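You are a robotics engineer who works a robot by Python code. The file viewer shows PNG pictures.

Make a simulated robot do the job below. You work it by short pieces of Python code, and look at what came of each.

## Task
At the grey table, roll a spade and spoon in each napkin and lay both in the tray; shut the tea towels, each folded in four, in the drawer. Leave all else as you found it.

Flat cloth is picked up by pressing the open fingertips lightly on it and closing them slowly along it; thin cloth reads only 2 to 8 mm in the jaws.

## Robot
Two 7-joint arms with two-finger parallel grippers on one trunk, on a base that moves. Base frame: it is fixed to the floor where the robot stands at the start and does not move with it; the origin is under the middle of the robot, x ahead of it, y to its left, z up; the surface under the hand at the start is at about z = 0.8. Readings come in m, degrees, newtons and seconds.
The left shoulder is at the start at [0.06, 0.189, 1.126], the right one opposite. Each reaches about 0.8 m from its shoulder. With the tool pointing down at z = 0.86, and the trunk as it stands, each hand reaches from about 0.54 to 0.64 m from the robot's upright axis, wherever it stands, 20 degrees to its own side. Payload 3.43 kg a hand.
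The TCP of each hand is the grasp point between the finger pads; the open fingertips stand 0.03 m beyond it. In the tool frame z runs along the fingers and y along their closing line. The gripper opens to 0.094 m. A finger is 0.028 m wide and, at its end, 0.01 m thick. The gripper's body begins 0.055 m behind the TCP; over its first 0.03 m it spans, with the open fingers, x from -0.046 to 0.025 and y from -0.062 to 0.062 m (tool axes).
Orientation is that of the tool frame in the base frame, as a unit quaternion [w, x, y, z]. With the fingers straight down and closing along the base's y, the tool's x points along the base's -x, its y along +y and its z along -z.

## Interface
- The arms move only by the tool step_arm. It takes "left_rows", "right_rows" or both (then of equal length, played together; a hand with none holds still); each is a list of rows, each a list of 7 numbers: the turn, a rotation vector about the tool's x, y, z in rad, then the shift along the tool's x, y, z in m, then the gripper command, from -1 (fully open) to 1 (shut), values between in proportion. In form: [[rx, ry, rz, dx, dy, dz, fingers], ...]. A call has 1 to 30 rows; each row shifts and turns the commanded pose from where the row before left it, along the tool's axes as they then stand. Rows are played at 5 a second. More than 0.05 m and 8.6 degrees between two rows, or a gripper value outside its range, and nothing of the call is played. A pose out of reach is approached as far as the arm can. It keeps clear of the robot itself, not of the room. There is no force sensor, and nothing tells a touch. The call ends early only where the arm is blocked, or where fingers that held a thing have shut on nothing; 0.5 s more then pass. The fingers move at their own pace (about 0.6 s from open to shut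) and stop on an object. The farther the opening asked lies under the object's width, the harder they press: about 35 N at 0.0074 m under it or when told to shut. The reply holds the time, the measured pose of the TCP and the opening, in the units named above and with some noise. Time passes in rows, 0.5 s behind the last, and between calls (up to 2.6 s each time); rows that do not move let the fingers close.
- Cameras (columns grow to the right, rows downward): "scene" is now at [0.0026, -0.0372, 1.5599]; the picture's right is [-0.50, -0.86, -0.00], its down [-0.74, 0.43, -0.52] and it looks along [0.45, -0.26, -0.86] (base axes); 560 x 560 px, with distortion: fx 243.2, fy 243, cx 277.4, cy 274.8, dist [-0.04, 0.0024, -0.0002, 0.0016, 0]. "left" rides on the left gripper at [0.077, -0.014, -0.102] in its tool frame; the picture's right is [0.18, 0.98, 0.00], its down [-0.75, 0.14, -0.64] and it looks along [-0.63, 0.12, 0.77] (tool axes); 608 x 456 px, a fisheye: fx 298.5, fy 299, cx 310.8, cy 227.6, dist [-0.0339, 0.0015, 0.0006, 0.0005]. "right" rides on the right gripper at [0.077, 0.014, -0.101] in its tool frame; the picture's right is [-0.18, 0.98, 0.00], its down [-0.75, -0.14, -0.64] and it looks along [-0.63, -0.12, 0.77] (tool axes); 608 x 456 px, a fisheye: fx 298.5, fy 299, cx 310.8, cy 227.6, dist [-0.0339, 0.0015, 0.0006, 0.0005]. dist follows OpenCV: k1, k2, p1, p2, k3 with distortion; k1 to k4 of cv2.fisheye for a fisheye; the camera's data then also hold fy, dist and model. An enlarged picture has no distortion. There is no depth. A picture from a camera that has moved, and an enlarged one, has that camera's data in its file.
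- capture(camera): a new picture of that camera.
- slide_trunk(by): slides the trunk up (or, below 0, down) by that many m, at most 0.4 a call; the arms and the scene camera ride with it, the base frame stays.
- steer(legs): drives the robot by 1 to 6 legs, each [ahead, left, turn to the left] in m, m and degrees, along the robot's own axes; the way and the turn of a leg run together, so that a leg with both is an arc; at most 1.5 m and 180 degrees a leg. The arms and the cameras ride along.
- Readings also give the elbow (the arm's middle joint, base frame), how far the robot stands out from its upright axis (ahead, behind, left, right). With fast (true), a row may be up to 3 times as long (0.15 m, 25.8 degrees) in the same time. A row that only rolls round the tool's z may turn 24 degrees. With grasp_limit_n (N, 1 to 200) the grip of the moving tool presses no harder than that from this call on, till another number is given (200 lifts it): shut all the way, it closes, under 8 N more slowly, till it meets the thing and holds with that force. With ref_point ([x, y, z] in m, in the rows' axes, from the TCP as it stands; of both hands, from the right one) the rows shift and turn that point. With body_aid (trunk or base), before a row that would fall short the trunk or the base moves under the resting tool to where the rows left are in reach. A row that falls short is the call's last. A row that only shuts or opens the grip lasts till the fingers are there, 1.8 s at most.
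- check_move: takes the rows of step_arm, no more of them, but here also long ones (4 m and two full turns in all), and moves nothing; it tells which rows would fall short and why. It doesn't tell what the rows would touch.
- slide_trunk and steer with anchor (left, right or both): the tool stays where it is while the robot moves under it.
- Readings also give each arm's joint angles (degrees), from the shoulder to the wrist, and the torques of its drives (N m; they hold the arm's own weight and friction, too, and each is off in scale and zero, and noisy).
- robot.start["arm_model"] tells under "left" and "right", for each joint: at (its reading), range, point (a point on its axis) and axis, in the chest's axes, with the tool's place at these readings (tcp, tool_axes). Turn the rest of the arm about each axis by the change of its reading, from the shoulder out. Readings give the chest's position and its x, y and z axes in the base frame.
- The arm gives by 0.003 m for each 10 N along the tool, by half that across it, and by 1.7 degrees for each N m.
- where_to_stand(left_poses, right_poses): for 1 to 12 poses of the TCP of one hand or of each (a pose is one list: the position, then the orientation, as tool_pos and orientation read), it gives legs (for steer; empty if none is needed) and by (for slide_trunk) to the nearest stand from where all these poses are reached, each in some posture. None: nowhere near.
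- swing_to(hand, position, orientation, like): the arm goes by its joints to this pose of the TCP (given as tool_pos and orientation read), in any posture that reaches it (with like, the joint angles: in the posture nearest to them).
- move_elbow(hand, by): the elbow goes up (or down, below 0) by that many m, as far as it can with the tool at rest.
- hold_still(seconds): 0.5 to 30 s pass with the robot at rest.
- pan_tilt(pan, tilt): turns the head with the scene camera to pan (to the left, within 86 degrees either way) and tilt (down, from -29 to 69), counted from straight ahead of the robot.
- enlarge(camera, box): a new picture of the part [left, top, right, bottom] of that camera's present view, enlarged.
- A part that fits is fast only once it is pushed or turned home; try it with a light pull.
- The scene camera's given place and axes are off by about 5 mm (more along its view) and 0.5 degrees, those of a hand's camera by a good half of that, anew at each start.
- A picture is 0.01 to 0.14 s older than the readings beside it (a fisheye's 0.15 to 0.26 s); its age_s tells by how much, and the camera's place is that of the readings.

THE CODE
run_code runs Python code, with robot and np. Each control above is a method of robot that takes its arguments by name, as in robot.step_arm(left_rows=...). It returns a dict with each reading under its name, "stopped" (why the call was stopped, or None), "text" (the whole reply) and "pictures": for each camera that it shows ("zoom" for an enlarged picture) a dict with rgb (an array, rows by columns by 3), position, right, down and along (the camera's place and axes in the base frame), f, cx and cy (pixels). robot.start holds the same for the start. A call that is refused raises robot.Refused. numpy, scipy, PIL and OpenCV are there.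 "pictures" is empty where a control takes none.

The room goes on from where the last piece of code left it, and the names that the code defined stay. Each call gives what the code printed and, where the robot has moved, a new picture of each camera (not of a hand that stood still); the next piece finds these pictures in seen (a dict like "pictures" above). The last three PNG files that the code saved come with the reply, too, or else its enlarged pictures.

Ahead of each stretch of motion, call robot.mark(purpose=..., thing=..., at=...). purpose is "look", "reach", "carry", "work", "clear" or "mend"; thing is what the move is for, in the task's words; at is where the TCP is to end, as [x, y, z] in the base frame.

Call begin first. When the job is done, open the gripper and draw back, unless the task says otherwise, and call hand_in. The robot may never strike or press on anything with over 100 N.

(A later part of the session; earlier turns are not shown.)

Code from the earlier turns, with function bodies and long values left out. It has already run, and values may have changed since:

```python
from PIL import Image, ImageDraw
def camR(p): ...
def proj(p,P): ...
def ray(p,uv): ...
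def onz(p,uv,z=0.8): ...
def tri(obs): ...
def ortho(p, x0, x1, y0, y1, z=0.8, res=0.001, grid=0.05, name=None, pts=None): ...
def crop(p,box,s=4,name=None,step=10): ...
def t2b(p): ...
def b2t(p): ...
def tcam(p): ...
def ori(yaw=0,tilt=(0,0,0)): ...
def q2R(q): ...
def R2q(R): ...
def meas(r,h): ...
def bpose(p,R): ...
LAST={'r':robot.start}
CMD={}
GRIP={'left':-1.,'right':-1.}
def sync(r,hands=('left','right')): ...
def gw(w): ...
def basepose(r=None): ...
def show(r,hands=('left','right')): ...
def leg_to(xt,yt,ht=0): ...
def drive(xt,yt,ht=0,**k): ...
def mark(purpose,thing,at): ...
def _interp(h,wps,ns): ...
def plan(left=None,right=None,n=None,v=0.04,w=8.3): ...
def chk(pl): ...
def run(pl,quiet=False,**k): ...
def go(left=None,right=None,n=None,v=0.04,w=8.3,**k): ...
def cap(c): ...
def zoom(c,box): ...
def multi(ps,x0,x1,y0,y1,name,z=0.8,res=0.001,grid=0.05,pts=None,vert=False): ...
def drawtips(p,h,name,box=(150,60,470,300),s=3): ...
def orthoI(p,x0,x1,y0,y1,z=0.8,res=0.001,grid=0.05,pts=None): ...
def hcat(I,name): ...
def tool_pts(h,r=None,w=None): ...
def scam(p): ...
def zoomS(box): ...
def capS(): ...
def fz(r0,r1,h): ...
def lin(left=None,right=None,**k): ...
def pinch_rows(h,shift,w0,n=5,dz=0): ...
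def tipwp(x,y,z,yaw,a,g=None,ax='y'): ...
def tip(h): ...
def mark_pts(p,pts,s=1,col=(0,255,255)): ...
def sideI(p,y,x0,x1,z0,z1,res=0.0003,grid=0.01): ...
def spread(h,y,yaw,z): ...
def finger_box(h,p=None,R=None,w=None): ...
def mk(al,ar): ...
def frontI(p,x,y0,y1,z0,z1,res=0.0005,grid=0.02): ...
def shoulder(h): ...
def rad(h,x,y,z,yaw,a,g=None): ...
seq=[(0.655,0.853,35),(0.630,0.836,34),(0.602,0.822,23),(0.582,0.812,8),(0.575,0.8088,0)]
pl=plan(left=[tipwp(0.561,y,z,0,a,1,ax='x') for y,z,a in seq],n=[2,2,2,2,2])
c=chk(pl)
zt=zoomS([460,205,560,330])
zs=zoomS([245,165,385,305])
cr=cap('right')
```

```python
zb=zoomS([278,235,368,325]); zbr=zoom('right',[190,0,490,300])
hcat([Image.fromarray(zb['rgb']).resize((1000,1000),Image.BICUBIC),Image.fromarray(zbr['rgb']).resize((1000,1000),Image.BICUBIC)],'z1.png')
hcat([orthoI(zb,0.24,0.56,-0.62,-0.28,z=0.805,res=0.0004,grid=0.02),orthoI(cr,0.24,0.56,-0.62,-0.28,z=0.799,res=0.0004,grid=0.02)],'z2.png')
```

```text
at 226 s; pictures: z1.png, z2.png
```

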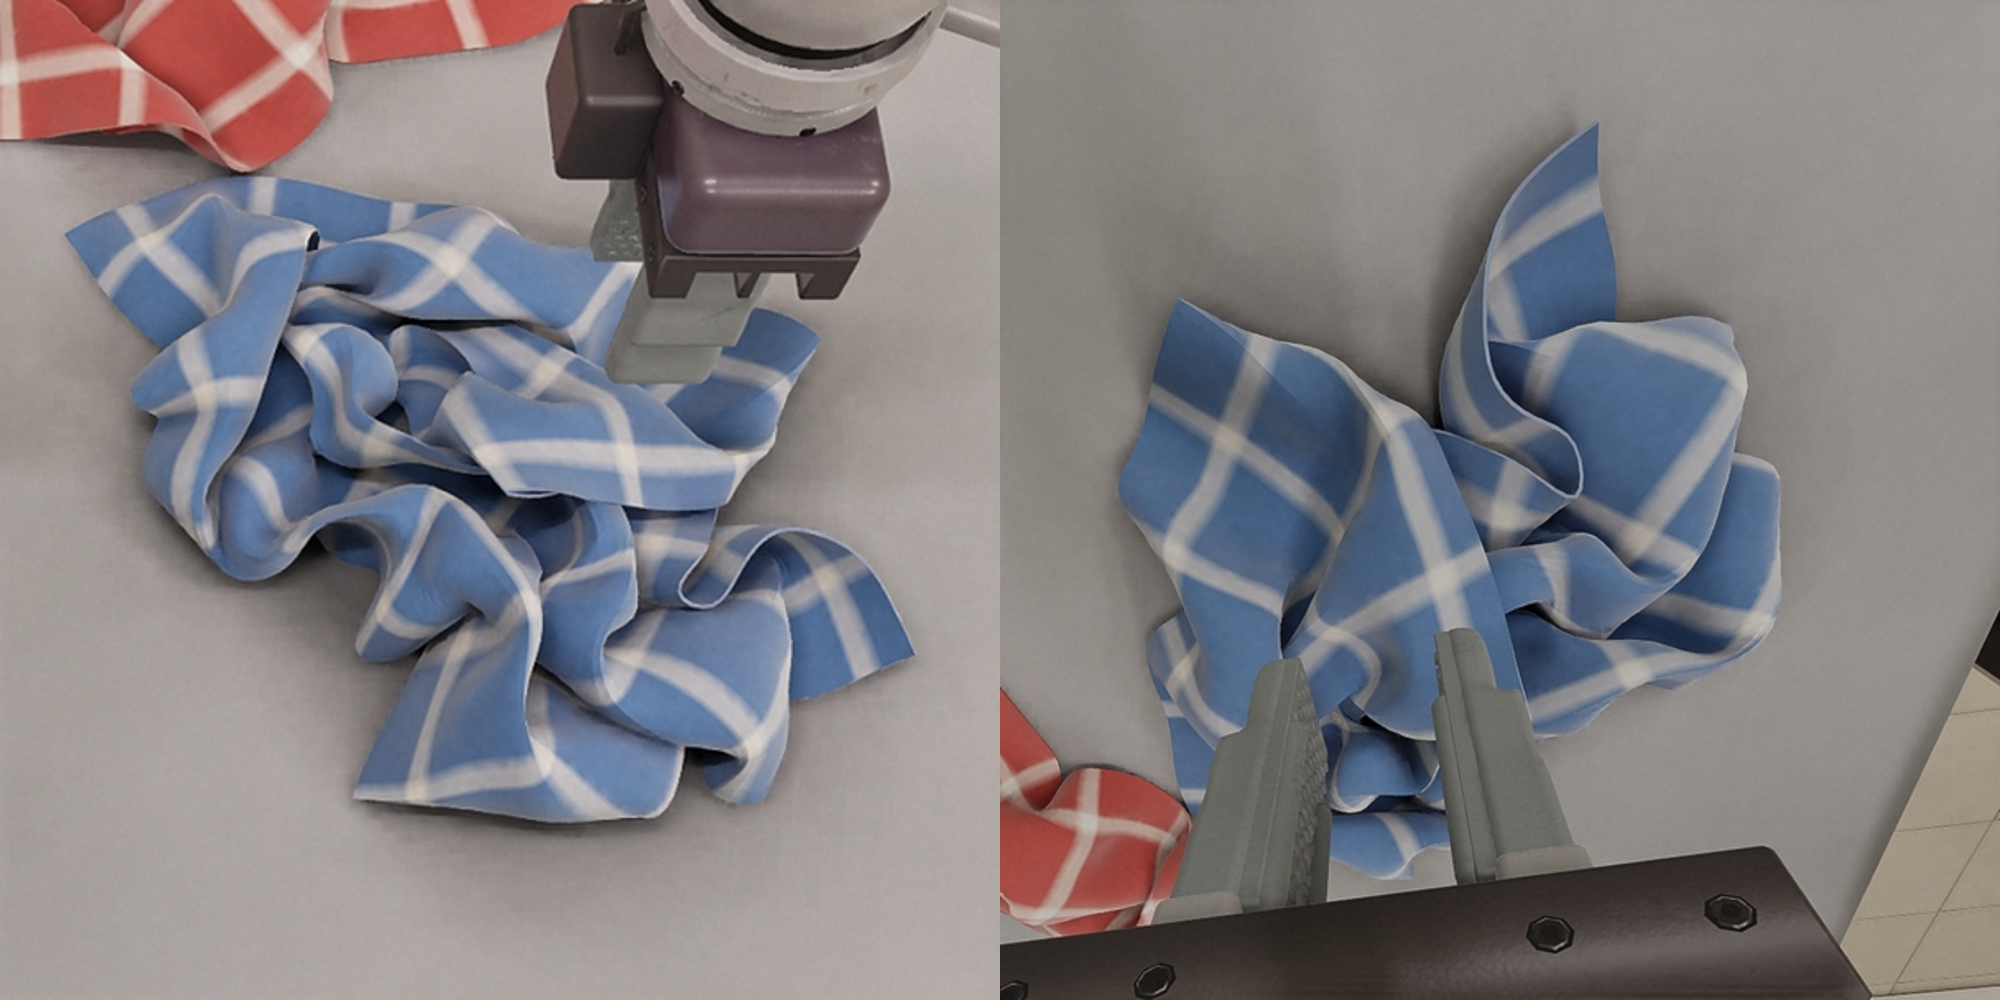

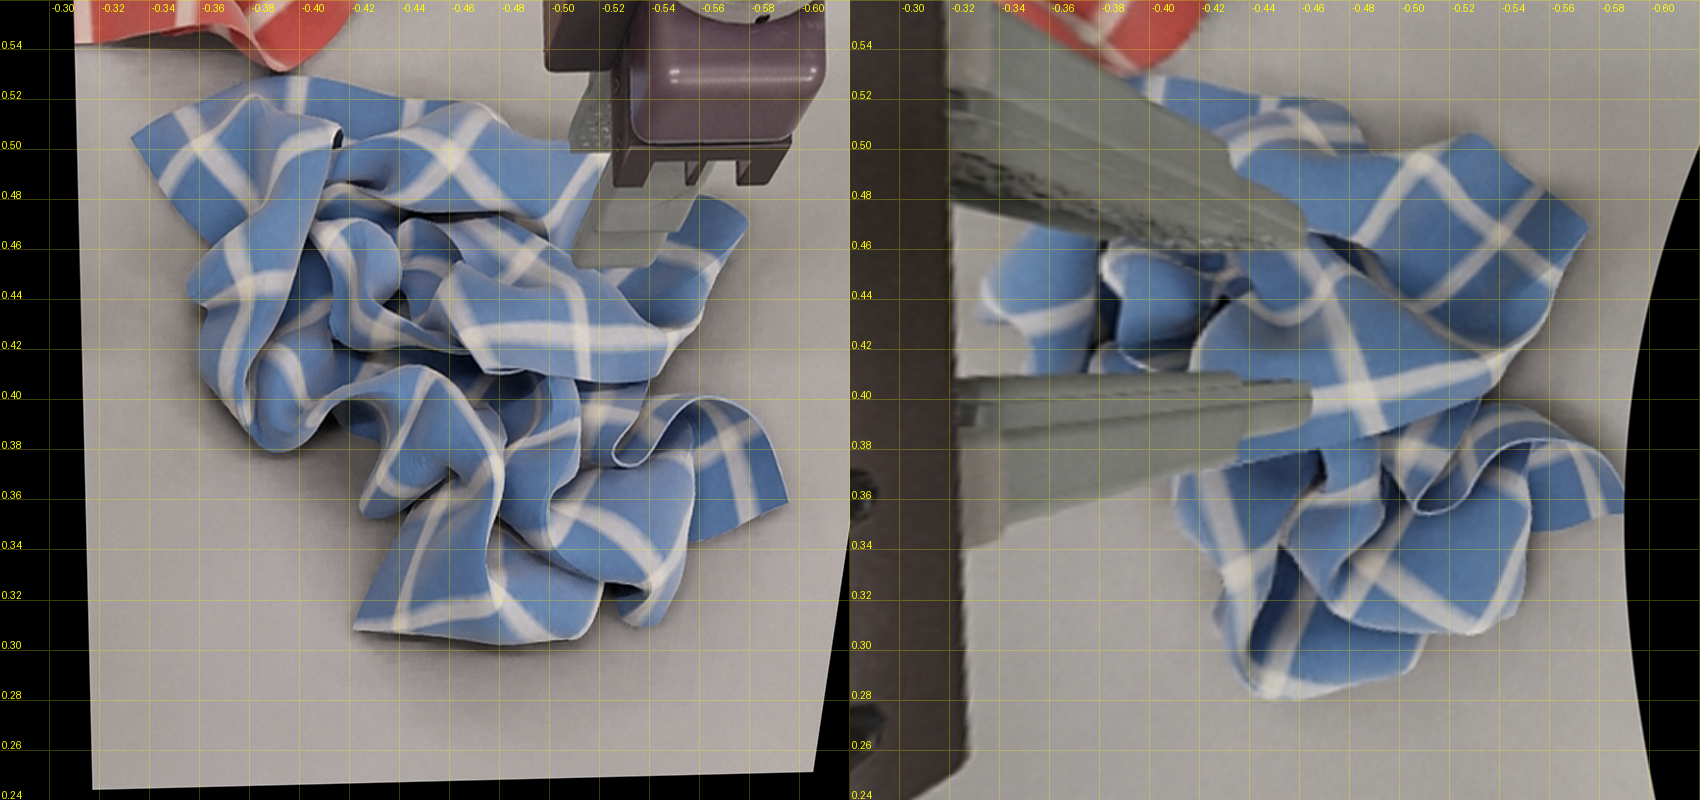

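```python
mark('reach','blue tea towel',[0.495,-0.359,0.86])
pl=plan(left=[([0.48,-0.30,0.905],ori(-56),gw(0.032)),([0.495,-0.358,0.862],ori(-62),gw(0.032))],right=[([0.455,-0.542,0.905],ori(58),gw(0.032)),([0.4625,-0.549,0.866],ori(52),gw(0.032))],n=[6,3])
c=chk(pl)
if 'every row' in c['text']:
    r=run(pl); cl=cap('left');cr=cap('right')
    hcat([orthoI(cl,0.44,0.56,-0.42,-0.30,z=0.802,res=0.0002,grid=0.01,pts=finger_box('left')),orthoI(cr,0.40,0.52,-0.61,-0.49,z=0.797,res=0.0002,grid=0.01,pts=finger_box('right'))],'z2.png')
```

```text
check 9 rows: every row is in reach
t 228.5 stopped None base_t [ 0.028  -0.3165  1.6   ] chest z 1.1256
  left p [ 0.4962 -0.3588  0.8617] err [ 0.0012 -0.0008 -0.0003] rot err [-0.1 -0.1 -0.1] w 0.0315 q [-30.8, 50.5, 13.8, 79.1, 0.0, 36.4, -32.6] tau [0.54, -15.02, -10.28, -3.45, -0.01, 0.07, 0.13]
  right p [ 0.4626 -0.5486  0.866 ] err [0.0001 0.0004 0.    ] rot err [ 0.3 -0.   0.2] w 0.0327 q [8.2, 32.4, 26.6, 99.7, 0.5, 21.2, -59.7] tau [0.07, -13.61, -8.63, -1.29, 0.09, 0.16, 0.15]
at 229 s; pictures: scene, right, left, z2.png
```

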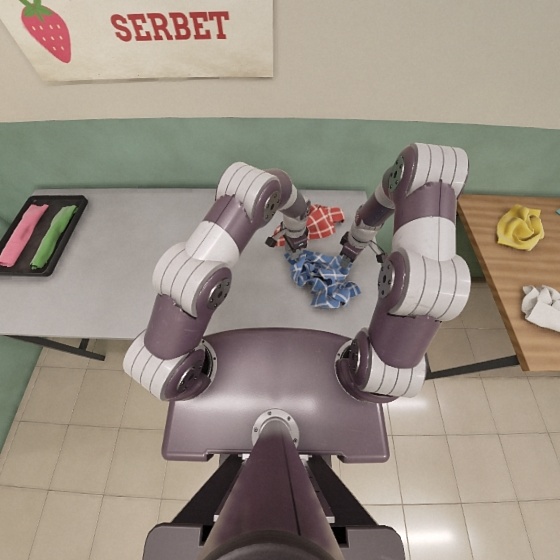

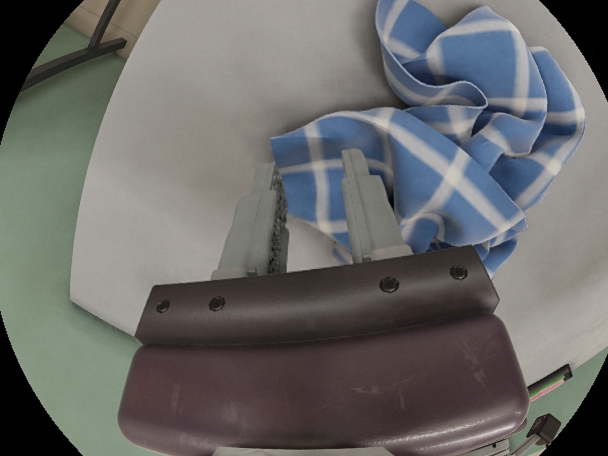

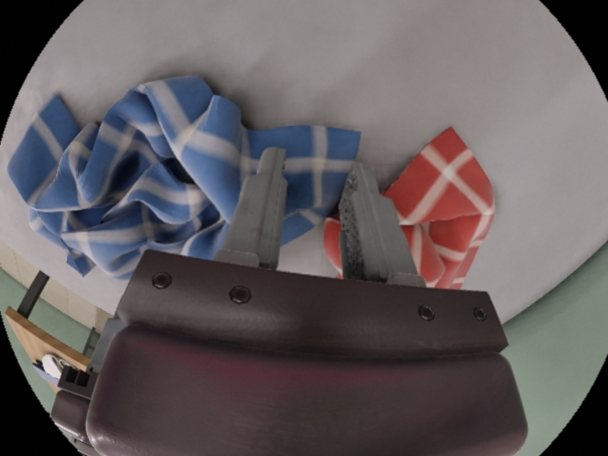

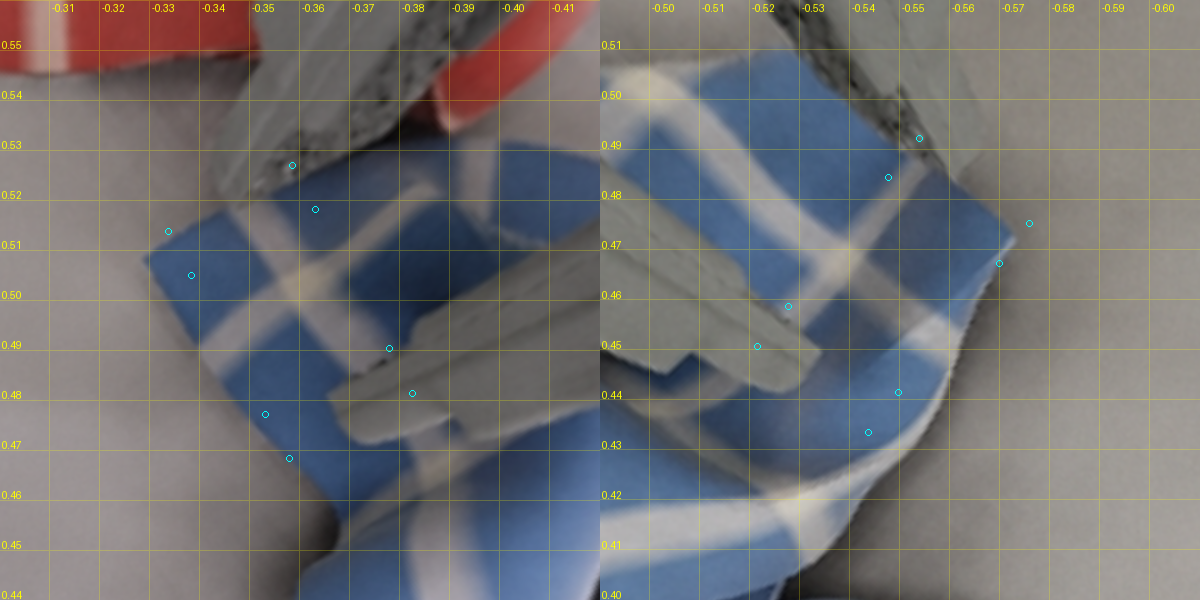

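```python
def udir(a): return np.array([np.cos(np.radians(a)),np.sin(np.radians(a)),0])
pL=CMD['left'][0]+0.002*udir(28)+0.003*udir(-62); pL[2]=0.8278
pR=CMD['right'][0]+0.005*udir(52); pR[2]=0.8283
r0=LAST['r']
mark('reach','blue tea towel',pL)
r=go(left=[(pL,None,None)],right=[(pR,None,None)],n=[5])
print(fz(r0,r,'left'),fz(r0,r,'right'))
```

```text
t 230.3 stopped None base_t [ 0.028  -0.3165  1.6   ] chest z 1.1256
  left p [ 0.4991 -0.36    0.8295] err [ 0.001  -0.0003  0.0017] rot err [-0.1 -0.1 -0.1] w 0.0315 q [-30.8, 55.5, 14.3, 75.6, 0.0, 34.4, -32.7] tau [0.08, -13.37, -9.15, -2.89, 0.07, 0.03, 0.15]
  right p [ 0.4661 -0.5445  0.8312] err [0.0005 0.0006 0.0029] rot err [-0.1  0.1 -0.2] w 0.0319 q [7.4, 38.1, 27.9, 95.9, -0.5, 18.1, -57.3] tau [-0.26, -10.85, -6.24, -0.79, 0.1, -0.18, 0.11]
[3.5 3.3 3. ] [7.4 8.6 4.3]
at 230 s; pictures: scene, right, left
```

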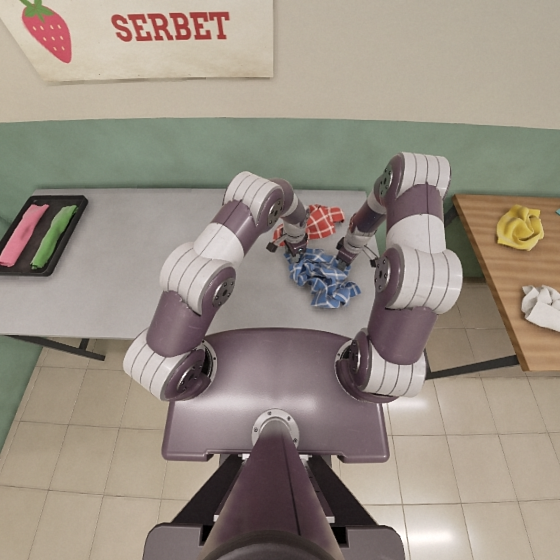

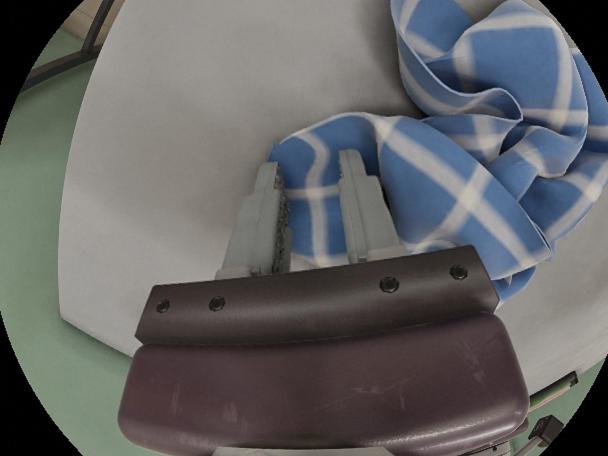

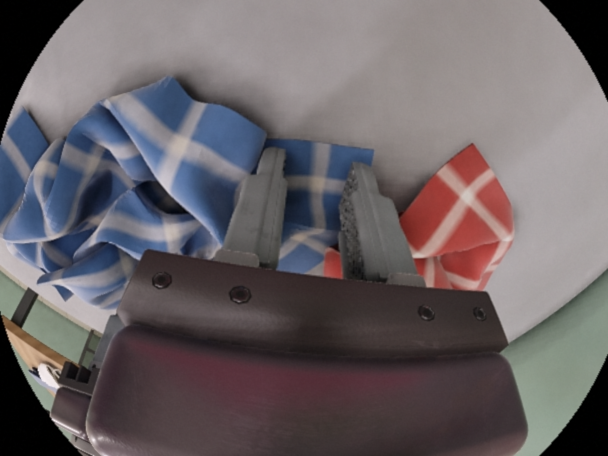

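```python
mark('reach','blue tea towel',pL)
r=run(lin(left=pinch_rows('left',-0.003*udir(28),0.032,n=5,dz=-0.0004),right=pinch_rows('right',-0.003*udir(-38),0.032,n=5,dz=0.0004)))
zl=zoom('left',[240,80,400,240]); zr=zoom('right',[230,80,390,240]); hcat([zl['rgb'],zr['rgb']],'z1.png')
```

```text
t 237.8 stopped None base_t [ 0.028  -0.3165  1.6   ] chest z 1.1256
  left p [ 0.4971 -0.3616  0.8297] err [ 0.0015 -0.0004  0.0023] rot err [-0.  -0.3 -0.1] w 0.0019 q [-31.1, 55.1, 14.6, 76.1, -0.2, 34.0, -32.2] tau [0.22, -13.01, -8.33, -2.03, 0.08, 0.25, 0.13]
  right p [ 0.4643 -0.5425  0.8316] err [0.0011 0.0007 0.0029] rot err [-0.2 -0.3  0.3] w 0.0072 q [7.0, 37.5, 28.4, 96.7, -0.9, 17.1, -57.0] tau [0.04, -9.89, -4.99, 0.38, 0.17, 0.38, 0.17]
at 238 s; pictures: scene, right, left, z1.png
```

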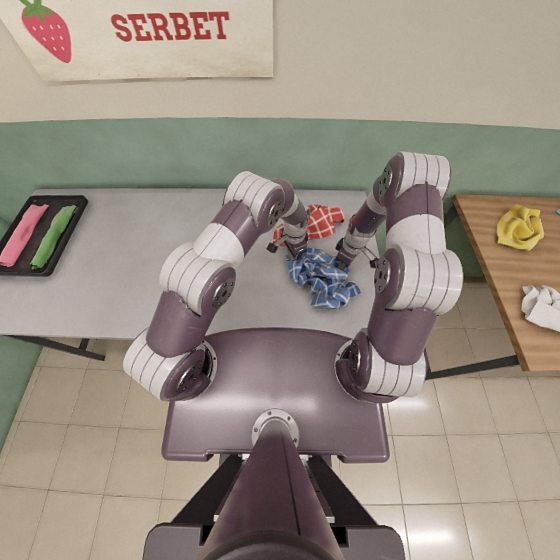

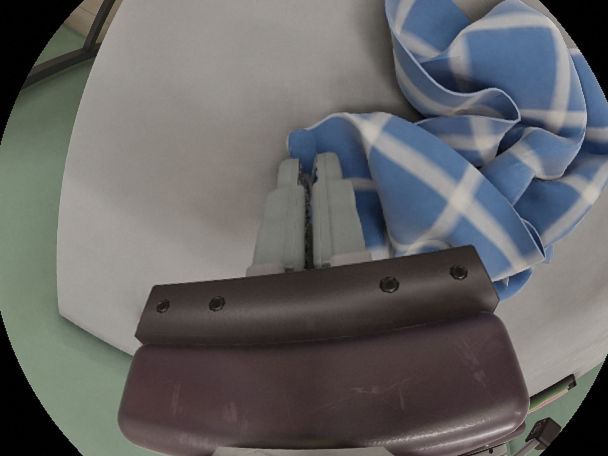

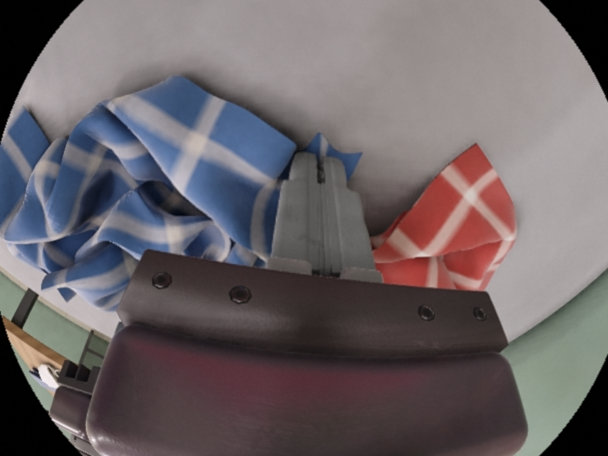

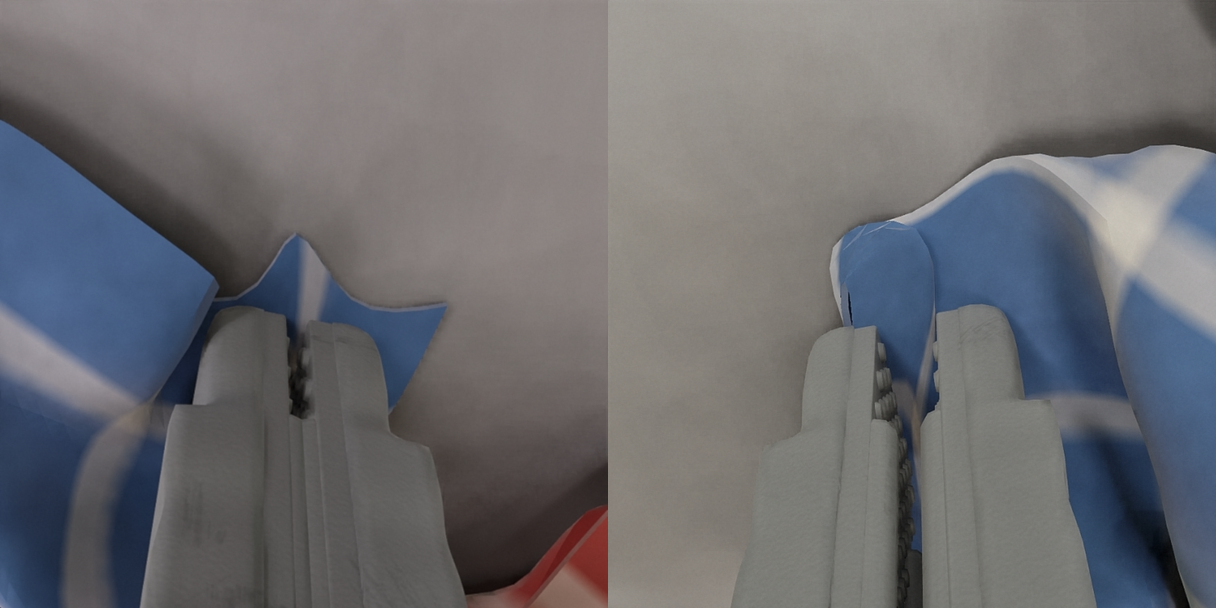

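```python
mark('carry','blue tea towel',[0.45,-0.21,1.16])
pl=plan(left=[tipwp(0.485,-0.345,0.86,-68,0,1),tipwp(0.46,-0.27,1.0,-84,-6,1),tipwp(0.48,-0.205,1.14,-90,-25,1)],
        right=[tipwp(0.462,-0.545,0.86,60,0,1),tipwp(0.455,-0.485,1.0,82,-6,1),tipwp(0.48,-0.43,1.14,90,-25,1)],n=[3,5,5])
c=chk(pl)
if 'every row' in c['text']:
    r=run(pl); zs=zoomS([200,130,380,310])
```

```text
check 13 rows: every row is in reach
STOPPED time: 238.9
left_tool_pos: [0.536, -0.2658, 0.8845]
left_orientation: [0.001, 0.489, 0.873, 0.0]
left_gripper_width: 0.0019
left_joint angles: [-30.1, 45.0, 14.9, 83.5, 0.1, 36.3, -39.0]
left_joint torques: [0.2, -14.51, -10.0, -3.18, -0.09, 0.03, 0.15]
left_elbow: [0.3549, -0.2011, 1.2881]
right_tool_pos: [0.5432, -0.4646, 0.8846]
right_orientation: [-0.001, -0.564, 0.826, 0.003]
right_gripper_width: 0.0
right_joint angles: [7.6, 29.6, 25.9, 100.8, 0.4, 23.8, -66.1]
right_joint torques: [0.84, -12.65, -8.75, -1.9, 0.14, 0.18, 0.09]
right_elbow: [0.4011, -0.4718, 1.325]
left joints allow a turn about the tool's z of: [130.0, -210.0]
right joints allow a turn about the tool's z of: [230.0, -100.0]
trunk travel left (down, up): [-0.698, 0.292]
robot x, y, heading: [0.0777, -0.3081, 10.7]
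stands out: [0.51, 0.26, 0.28, 0.32]
chest position: [0.0817, -0.309, 1.1255]
chest axes: [[0.9833, 0.1819, -0.0024], [-0.1819, 0.9833, 0.0011], [0.0025, -0.0006, 1.0]]
head pan, tilt: [0.1, 62.1]
stopped in row 3 (right hand): the held thing left the tool; the commanded pose is now the measured one
t 238.9 stopped stopped in row 3 (right hand): the held thing left the tool; the commanded pose is now the measured one base_t [ 0.028  -0.3165  1.6   ] chest z 1.1255
  left p [ 0.4872 -0.3472  0.8845] err [ 0.0199 -0.1422 -0.2827] rot err [-5.  24.6 22. ] w 0.0019 q [-30.1, 45.0, 14.9, 83.5, 0.1, 36.3, -39.0] tau [0.2, -14.51, -10.0, -3.18, -0.09, 0.03, 0.15]
  right p [ 0.4629 -0.5447  0.8846] err [-0.0044 -0.1147 -0.2826] rot err [  6.8  24.7 -29.9] w 0.0 q [7.6, 29.6, 25.9, 100.8, 0.4, 23.8, -66.1] tau [0.84, -12.65, -8.75, -1.9, 0.14, 0.18, 0.09]
Traceback (most recent call last):
  File "code85", line 7, in <module>
    r=run(pl); zs=zoomS([200,130,380,310])
  File "code6", line 74, in run
    print('STOPPED',r['text']); show(r,list(pl)); sync(r,list(pl)); raise RuntimeError('stopped')
                                                                    ^^^^^^^^^^^^^^^^^^^^^^^^^^^^^
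RuntimeError: stopped
at 239 s; pictures: scene, right, left
```

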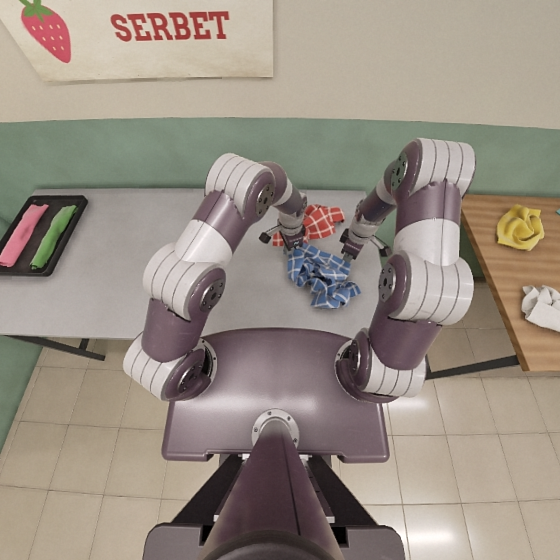

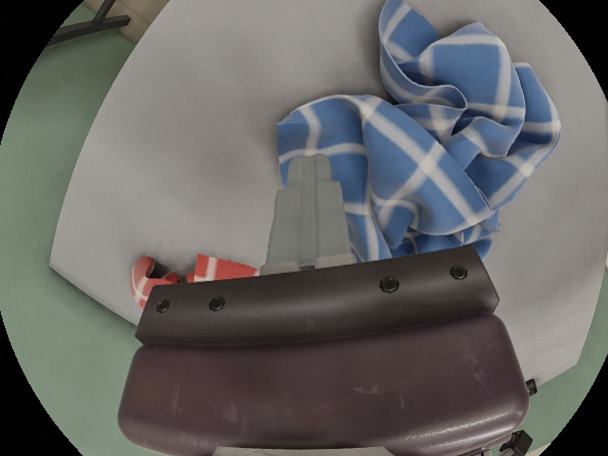

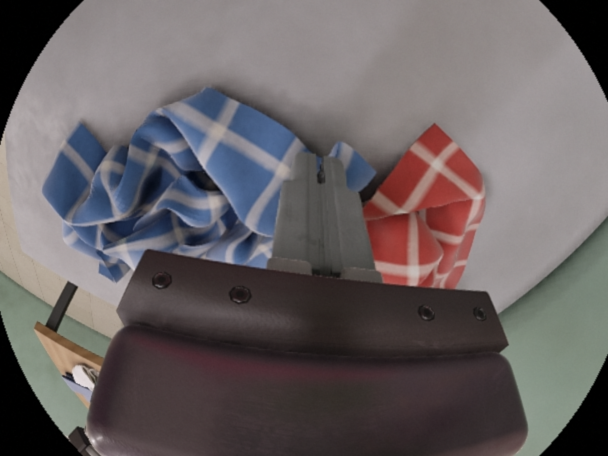

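```python
GRIP['left']=GRIP['right']=1.0
cr=cap('right'); zr=zoom('right',[230,50,430,250]); zs=zoomS([300,235,370,305]); zl=zoom('left',[240,80,400,240])
hcat([orthoI(cr,0.40,0.52,-0.61,-0.49,z=0.798,res=0.0002,grid=0.01,pts=finger_box('right')),zr['rgb'],zs['rgb']],'z2.png')
hcat([zl['rgb']],'z1.png')
```

```text
at 239 s; pictures: z2.png, z1.png
```

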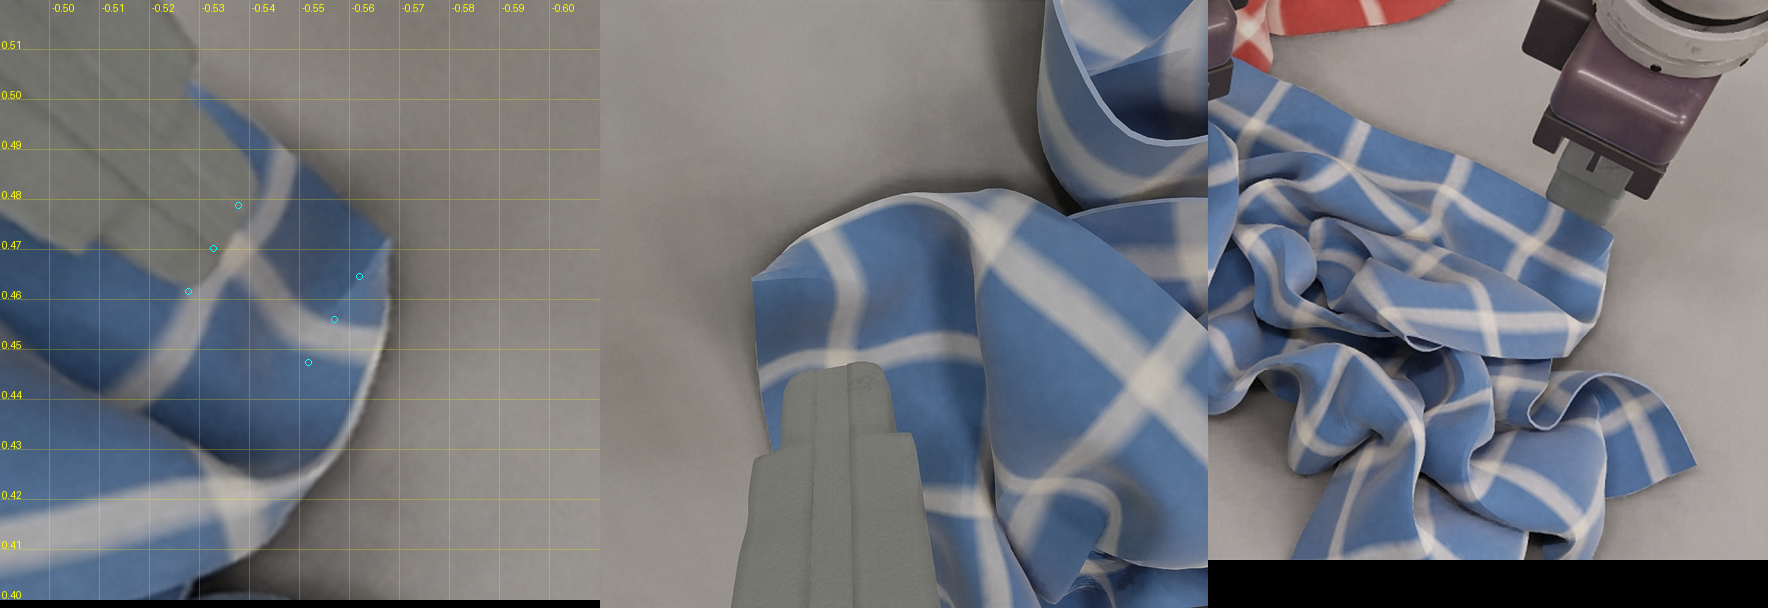

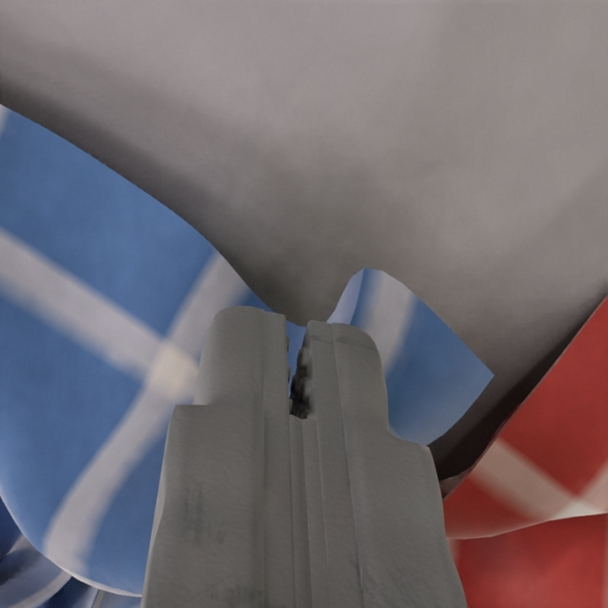

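```python
Bc=np.array([0.472,-0.568,0]); u=udir(52); v=udir(142)
def at(c,a,b,z): p=c+a*u+b*v; p[2]=z; return p
mark('mend','blue tea towel',at(Bc,0.022,0.025,0.8285))
r0=LAST['r']
r=go(right=[(at(Bc,0.022,0.016,0.862),ori(52),gw(0.022)),(at(Bc,0.022,0.016,0.840),None,gw(0.022)),(at(Bc,0.022,0.025,0.838),None,gw(0.04)),(at(Bc,0.022,0.025,0.8288),None,gw(0.04))],n=[2,2,2,2])
zr=zoom('right',[230,80,430,280])
```

```text
t 240.8 stopped None base_t [ 0.028  -0.3165  1.6   ] chest z 1.1256
  right p [ 0.4652 -0.5348  0.8305] err [-0.0007  0.0005  0.0017] rot err [0.1 0.  0.1] w 0.0395 q [6.0, 37.6, 28.6, 96.2, -0.1, 17.6, -56.6] tau [-0.1, -12.47, -7.36, -1.32, 0.05, 0.07, 0.21]
at 241 s; pictures: scene, right, 332_zoom.png
```

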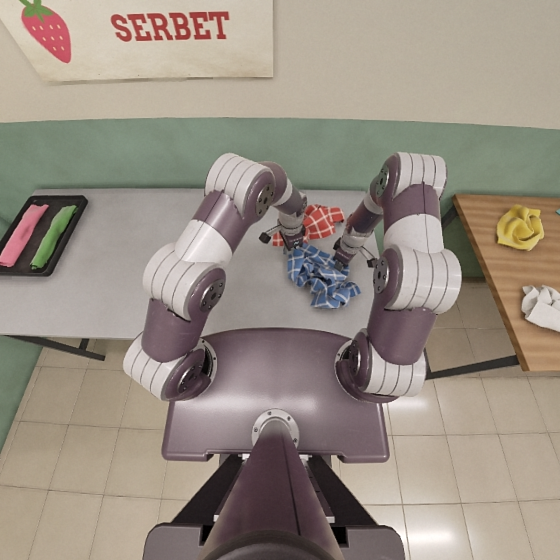

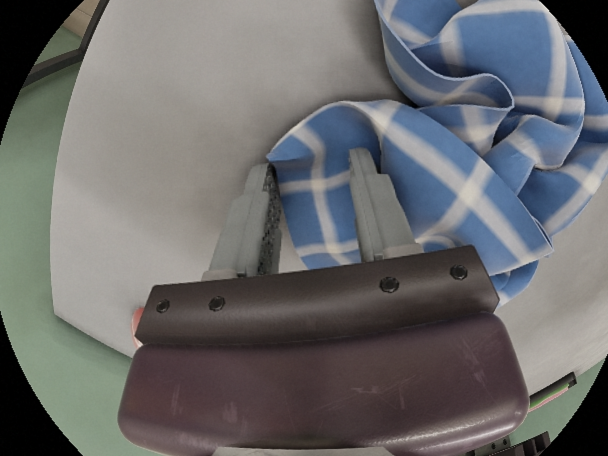

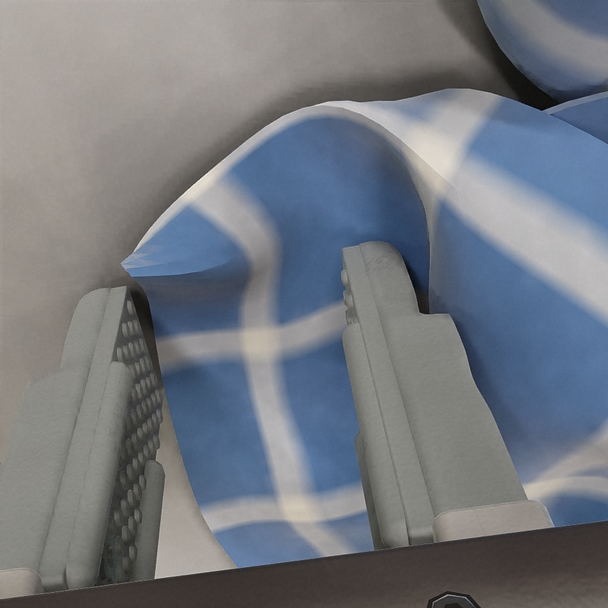

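```python
r=run(lin(right=pinch_rows('right',[0,0,0],0.04,n=6,dz=-0.0004)))
zr=zoom('right',[230,80,390,240])
p=CMD['right'][0]
r=go(right=[([p[0],p[1]-0.003,0.875],ori(58),1)],n=[3])
zr2=zoom('right',[230,80,390,240]); hcat([zr['rgb'],zr2['rgb']],'z1.png')
```

```text
t 243.7 stopped None base_t [ 0.028  -0.3165  1.6   ] chest z 1.1256
  right p [ 0.4659 -0.535   0.8305] err [0.0001 0.0002 0.0021] rot err [-0.1 -0.  -0. ] w 0.0027 q [5.9, 37.7, 28.5, 96.0, -0.6, 17.6, -55.9] tau [0.1, -11.58, -7.2, -1.07, 0.06, 0.06, 0.2]
t 244.8 stopped None base_t [ 0.028  -0.3165  1.6   ] chest z 1.1255
  right p [ 0.4649 -0.5385  0.8753] err [-0.001  -0.0002  0.0003] rot err [ 0.1  0.  -0.1] w 0.0027 q [6.5, 30.9, 26.6, 99.8, 0.0, 22.6, -63.0] tau [0.23, -12.97, -8.8, -1.97, -0.03, 0.12, 0.15]
at 245 s; pictures: scene, right, z1.png
```

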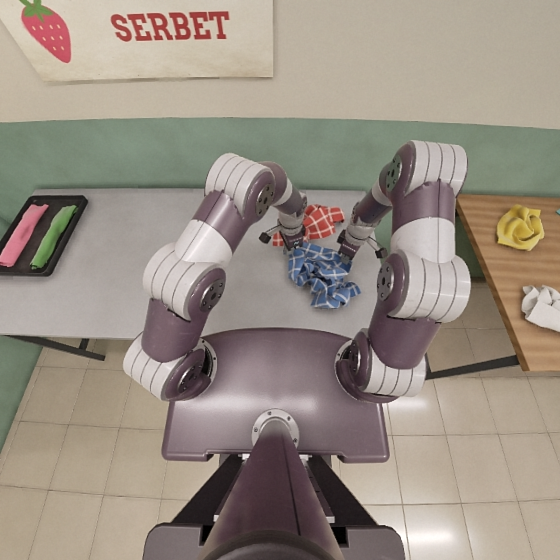

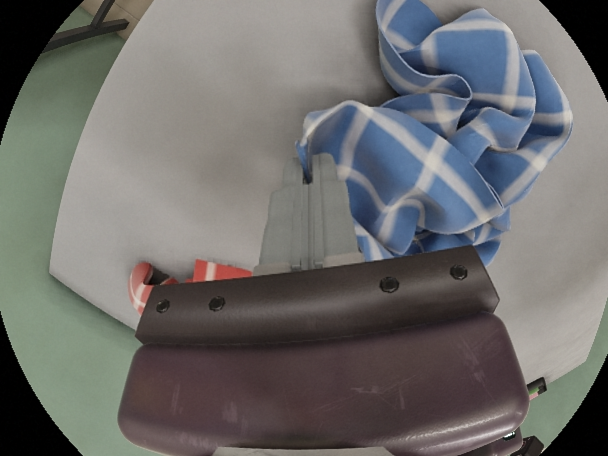

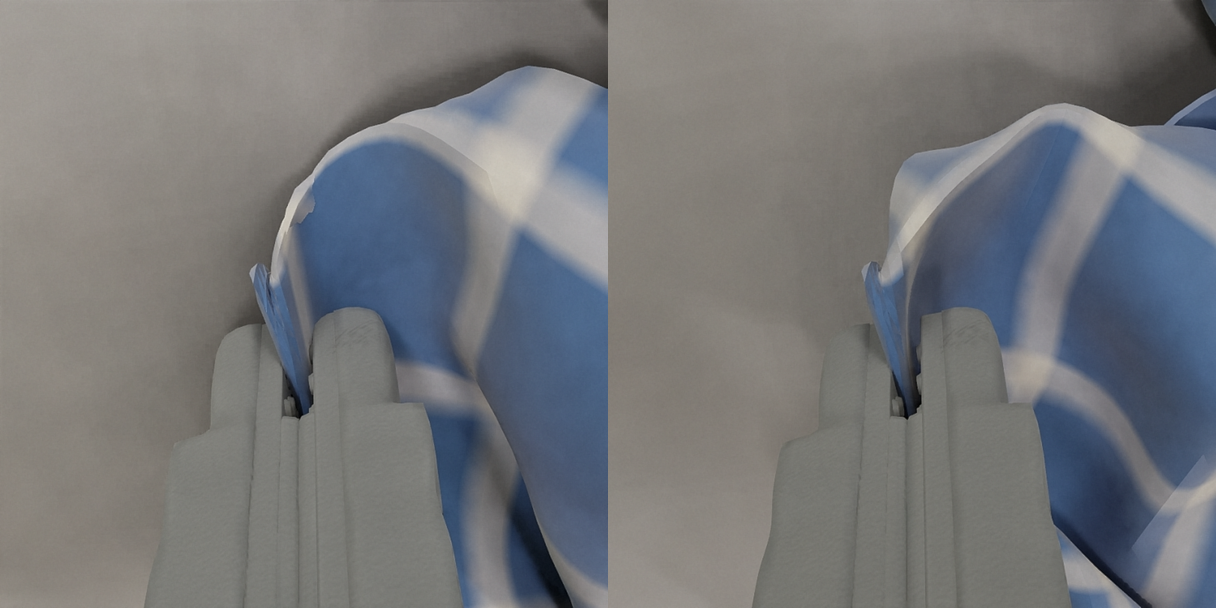

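```python
mark('carry','blue tea towel',[0.45,-0.21,1.16])
pl=plan(left=[tipwp(0.46,-0.275,0.99,-84,-6,1),tipwp(0.48,-0.205,1.14,-90,-25,1)],
        right=[tipwp(0.455,-0.485,0.99,82,-6,1),tipwp(0.48,-0.43,1.14,90,-25,1)],n=[6,5])
c=chk(pl)
if 'every row' in c['text']:
    r=run(pl); zs=zoomS([200,130,380,310])
```

```text
check 11 rows: every row is in reach
t 248.2 stopped None base_t [ 0.028  -0.3165  1.6   ] chest z 1.1255
  left p [ 0.4661 -0.2048  1.1679] err [-0.0012  0.0002  0.0007] rot err [ 0.   0.3 -0. ] w 0.0015 q [-16.1, -2.1, 8.0, 109.3, -9.3, 41.0, -69.6] tau [0.39, -6.06, -8.36, -5.52, -0.18, -0.38, 0.07]
  right p [ 0.466  -0.4294  1.1674] err [-0.0014  0.0006  0.0002] rot err [ 0.2  0.1 -0.2] w 0.0027 q [-13.3, -5.6, 11.3, 109.6, -9.3, 40.8, -69.4] tau [0.32, -7.37, -7.8, -4.53, -0.1, -0.43, 0.13]
at 248 s; pictures: scene, right, left, 341_zoom.png
```

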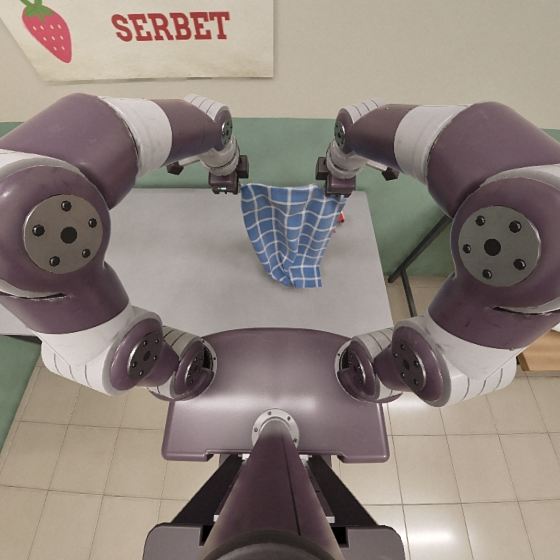

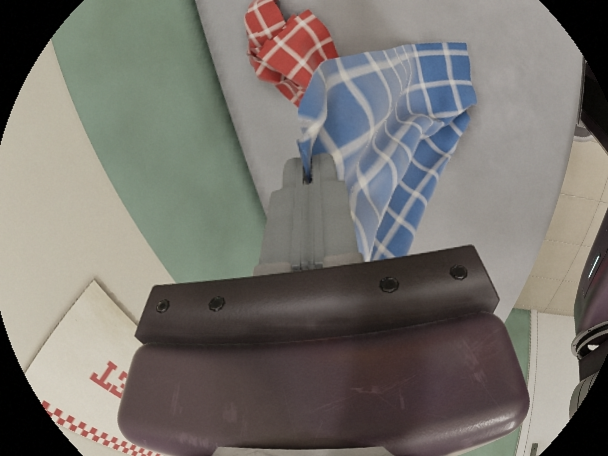

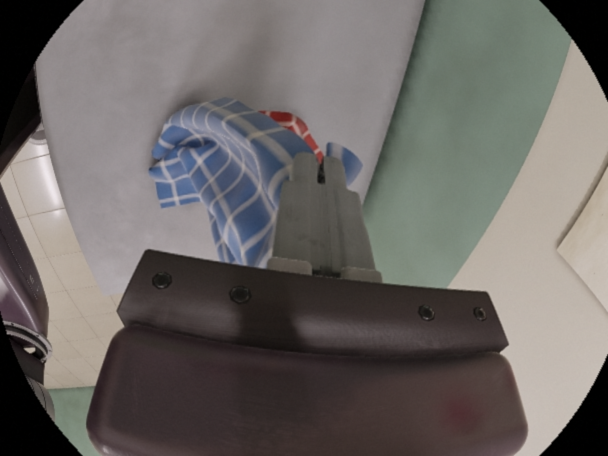

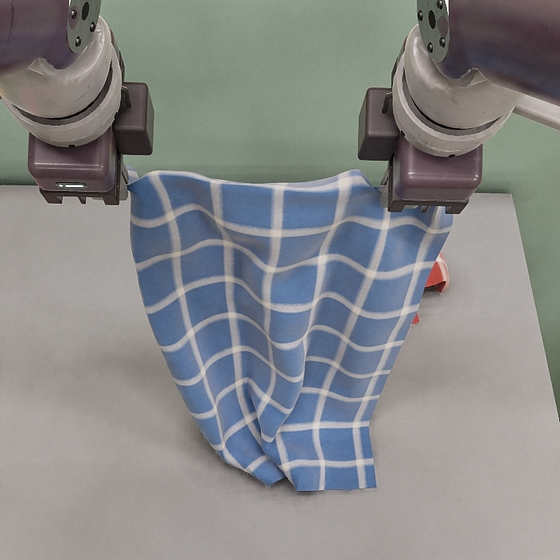

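```python
def trunk(by,**k):
    r=robot.slide_trunk(by=by,**k); sync(r); show(r); return r
mark('carry','blue tea towel',[0.466,-0.18,1.33])
r=trunk(0.17)
zt=tip('left')[2]
r=go(left=[tipwp(0.48,-0.18,zt,-90,-25,1)],right=[tipwp(0.48,-0.455,zt,90,-25,1)],n=[3])
zs=zoomS([200,140,360,300])
hcat([zs['rgb'],frontI(zs,0.48,-0.55,-0.10,0.76,1.36,res=0.0008,grid=0.05)],'z1.png')
```

```text
t 251.0 stopped None base_t [ 0.028  -0.3165  1.6   ] chest z 1.2956
  left p [ 0.466  -0.2039  1.3372] err [0. 0. 0.] rot err [0. 0. 0.] w 0.0015 q [-16.0, -2.2, 8.1, 109.5, -9.2, 40.8, -69.7] tau [0.44, -6.28, -8.34, -5.68, -0.17, -0.36, 0.11]
  right p [ 0.4658 -0.4301  1.3367] err [0. 0. 0.] rot err [0. 0. 0.] w 0.0027 q [-13.2, -5.4, 10.8, 110.1, -9.3, 40.6, -69.5] tau [0.48, -7.2, -8.04, -4.86, -0.06, -0.35, 0.08]
t 252.0 stopped None base_t [ 0.028  -0.3165  1.6   ] chest z 1.2957
  left p [ 0.4677 -0.1856  1.3378] err [ 0.0004 -0.0056  0.0007] rot err [-1.1 -0.3 -0.6] w 0.0015 q [-11.9, -3.1, 8.3, 110.5, -5.2, 39.2, -76.5] tau [8.06, -5.81, -7.75, -4.46, -3.08, 0.73, 0.08]
  right p [ 0.4673 -0.4498  1.3385] err [0.     0.0052 0.0014] rot err [ 0.7 -0.5  0.9] w 0.0027 q [-8.7, -6.3, 10.8, 111.0, -5.2, 39.3, -77.3] tau [9.05, -7.18, -7.32, -3.23, -2.65, 0.44, 0.15]
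at 252 s; pictures: scene, right, left, z1.png
```

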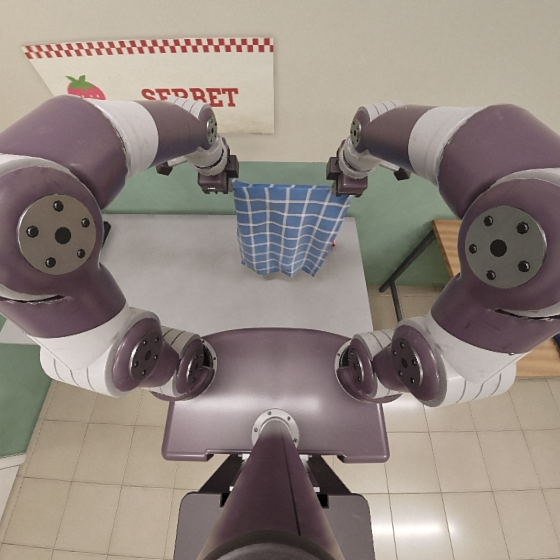

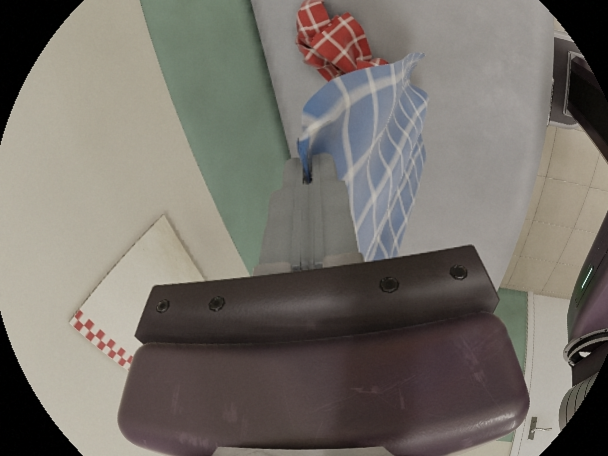

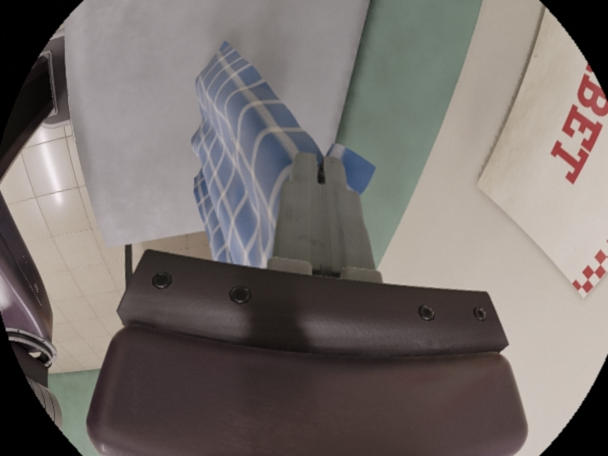

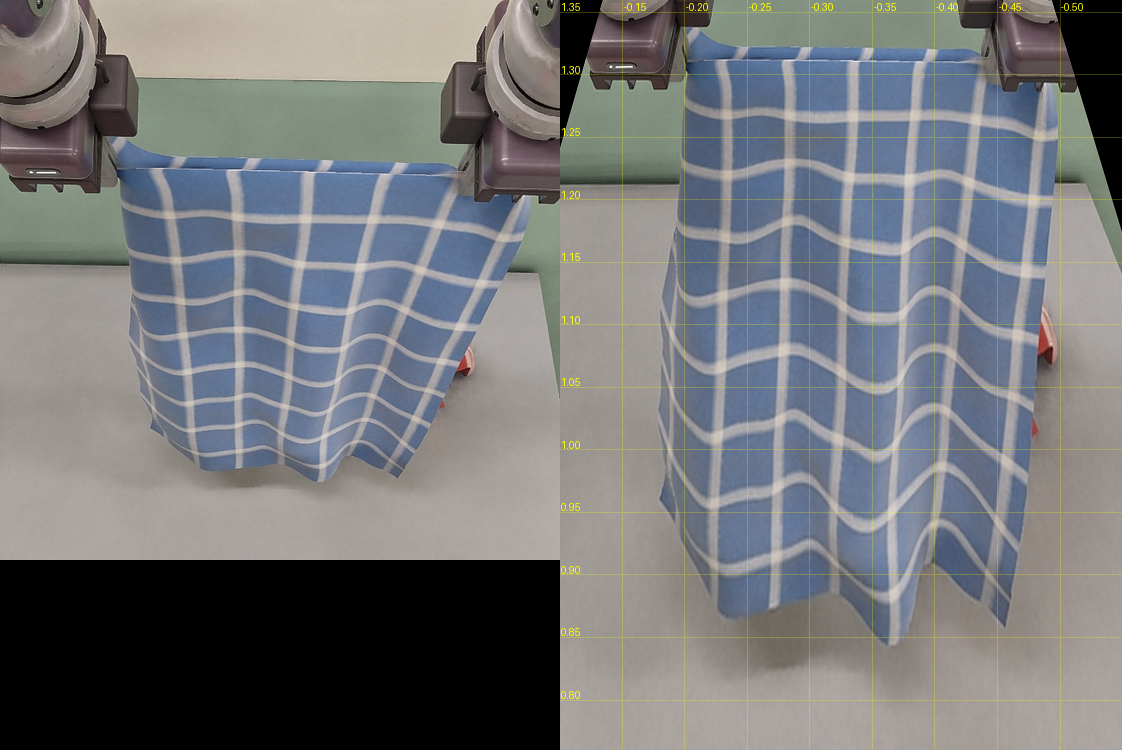

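```python
r=go(left=[tipwp(0.48,-0.193,zt,-90,-25,1)],right=[tipwp(0.48,-0.442,zt,90,-25,1)],n=[2])
zs=zoomS([215,160,365,290]); zr=zoom('right',[240,20,460,240]); zl=zoom('left',[170,20,390,240])
hcat([Image.fromarray(zs['rgb']).resize((int(zs['rgb'].shape[1]*1.8),int(zs['rgb'].shape[0]*1.8)),Image.BICUBIC)],'z1.png')
hcat([zl['rgb'],zr['rgb']],'z2.png')
```

```text
t 255.4 stopped None base_t [ 0.028  -0.3165  1.6   ] chest z 1.2957
  left p [ 0.468  -0.1932  1.3372] err [ 0.0007 -0.0002  0.0001] rot err [-0.1 -0.1 -0.1] w 0.0015 q [-14.0, -2.6, 8.3, 109.8, -8.1, 40.0, -72.4] tau [1.0, -6.22, -8.16, -5.24, -0.31, -0.38, 0.13]
  right p [ 0.4676 -0.4413  1.3381] err [0.0003 0.0007 0.001 ] rot err [-0.2 -0.3  0.4] w 0.0027 q [-11.2, -5.8, 10.9, 110.4, -8.4, 40.0, -72.7] tau [1.15, -6.67, -7.42, -4.27, -0.13, -0.45, 0.08]
at 256 s; pictures: scene, right, left, z1.png, z2.png
```

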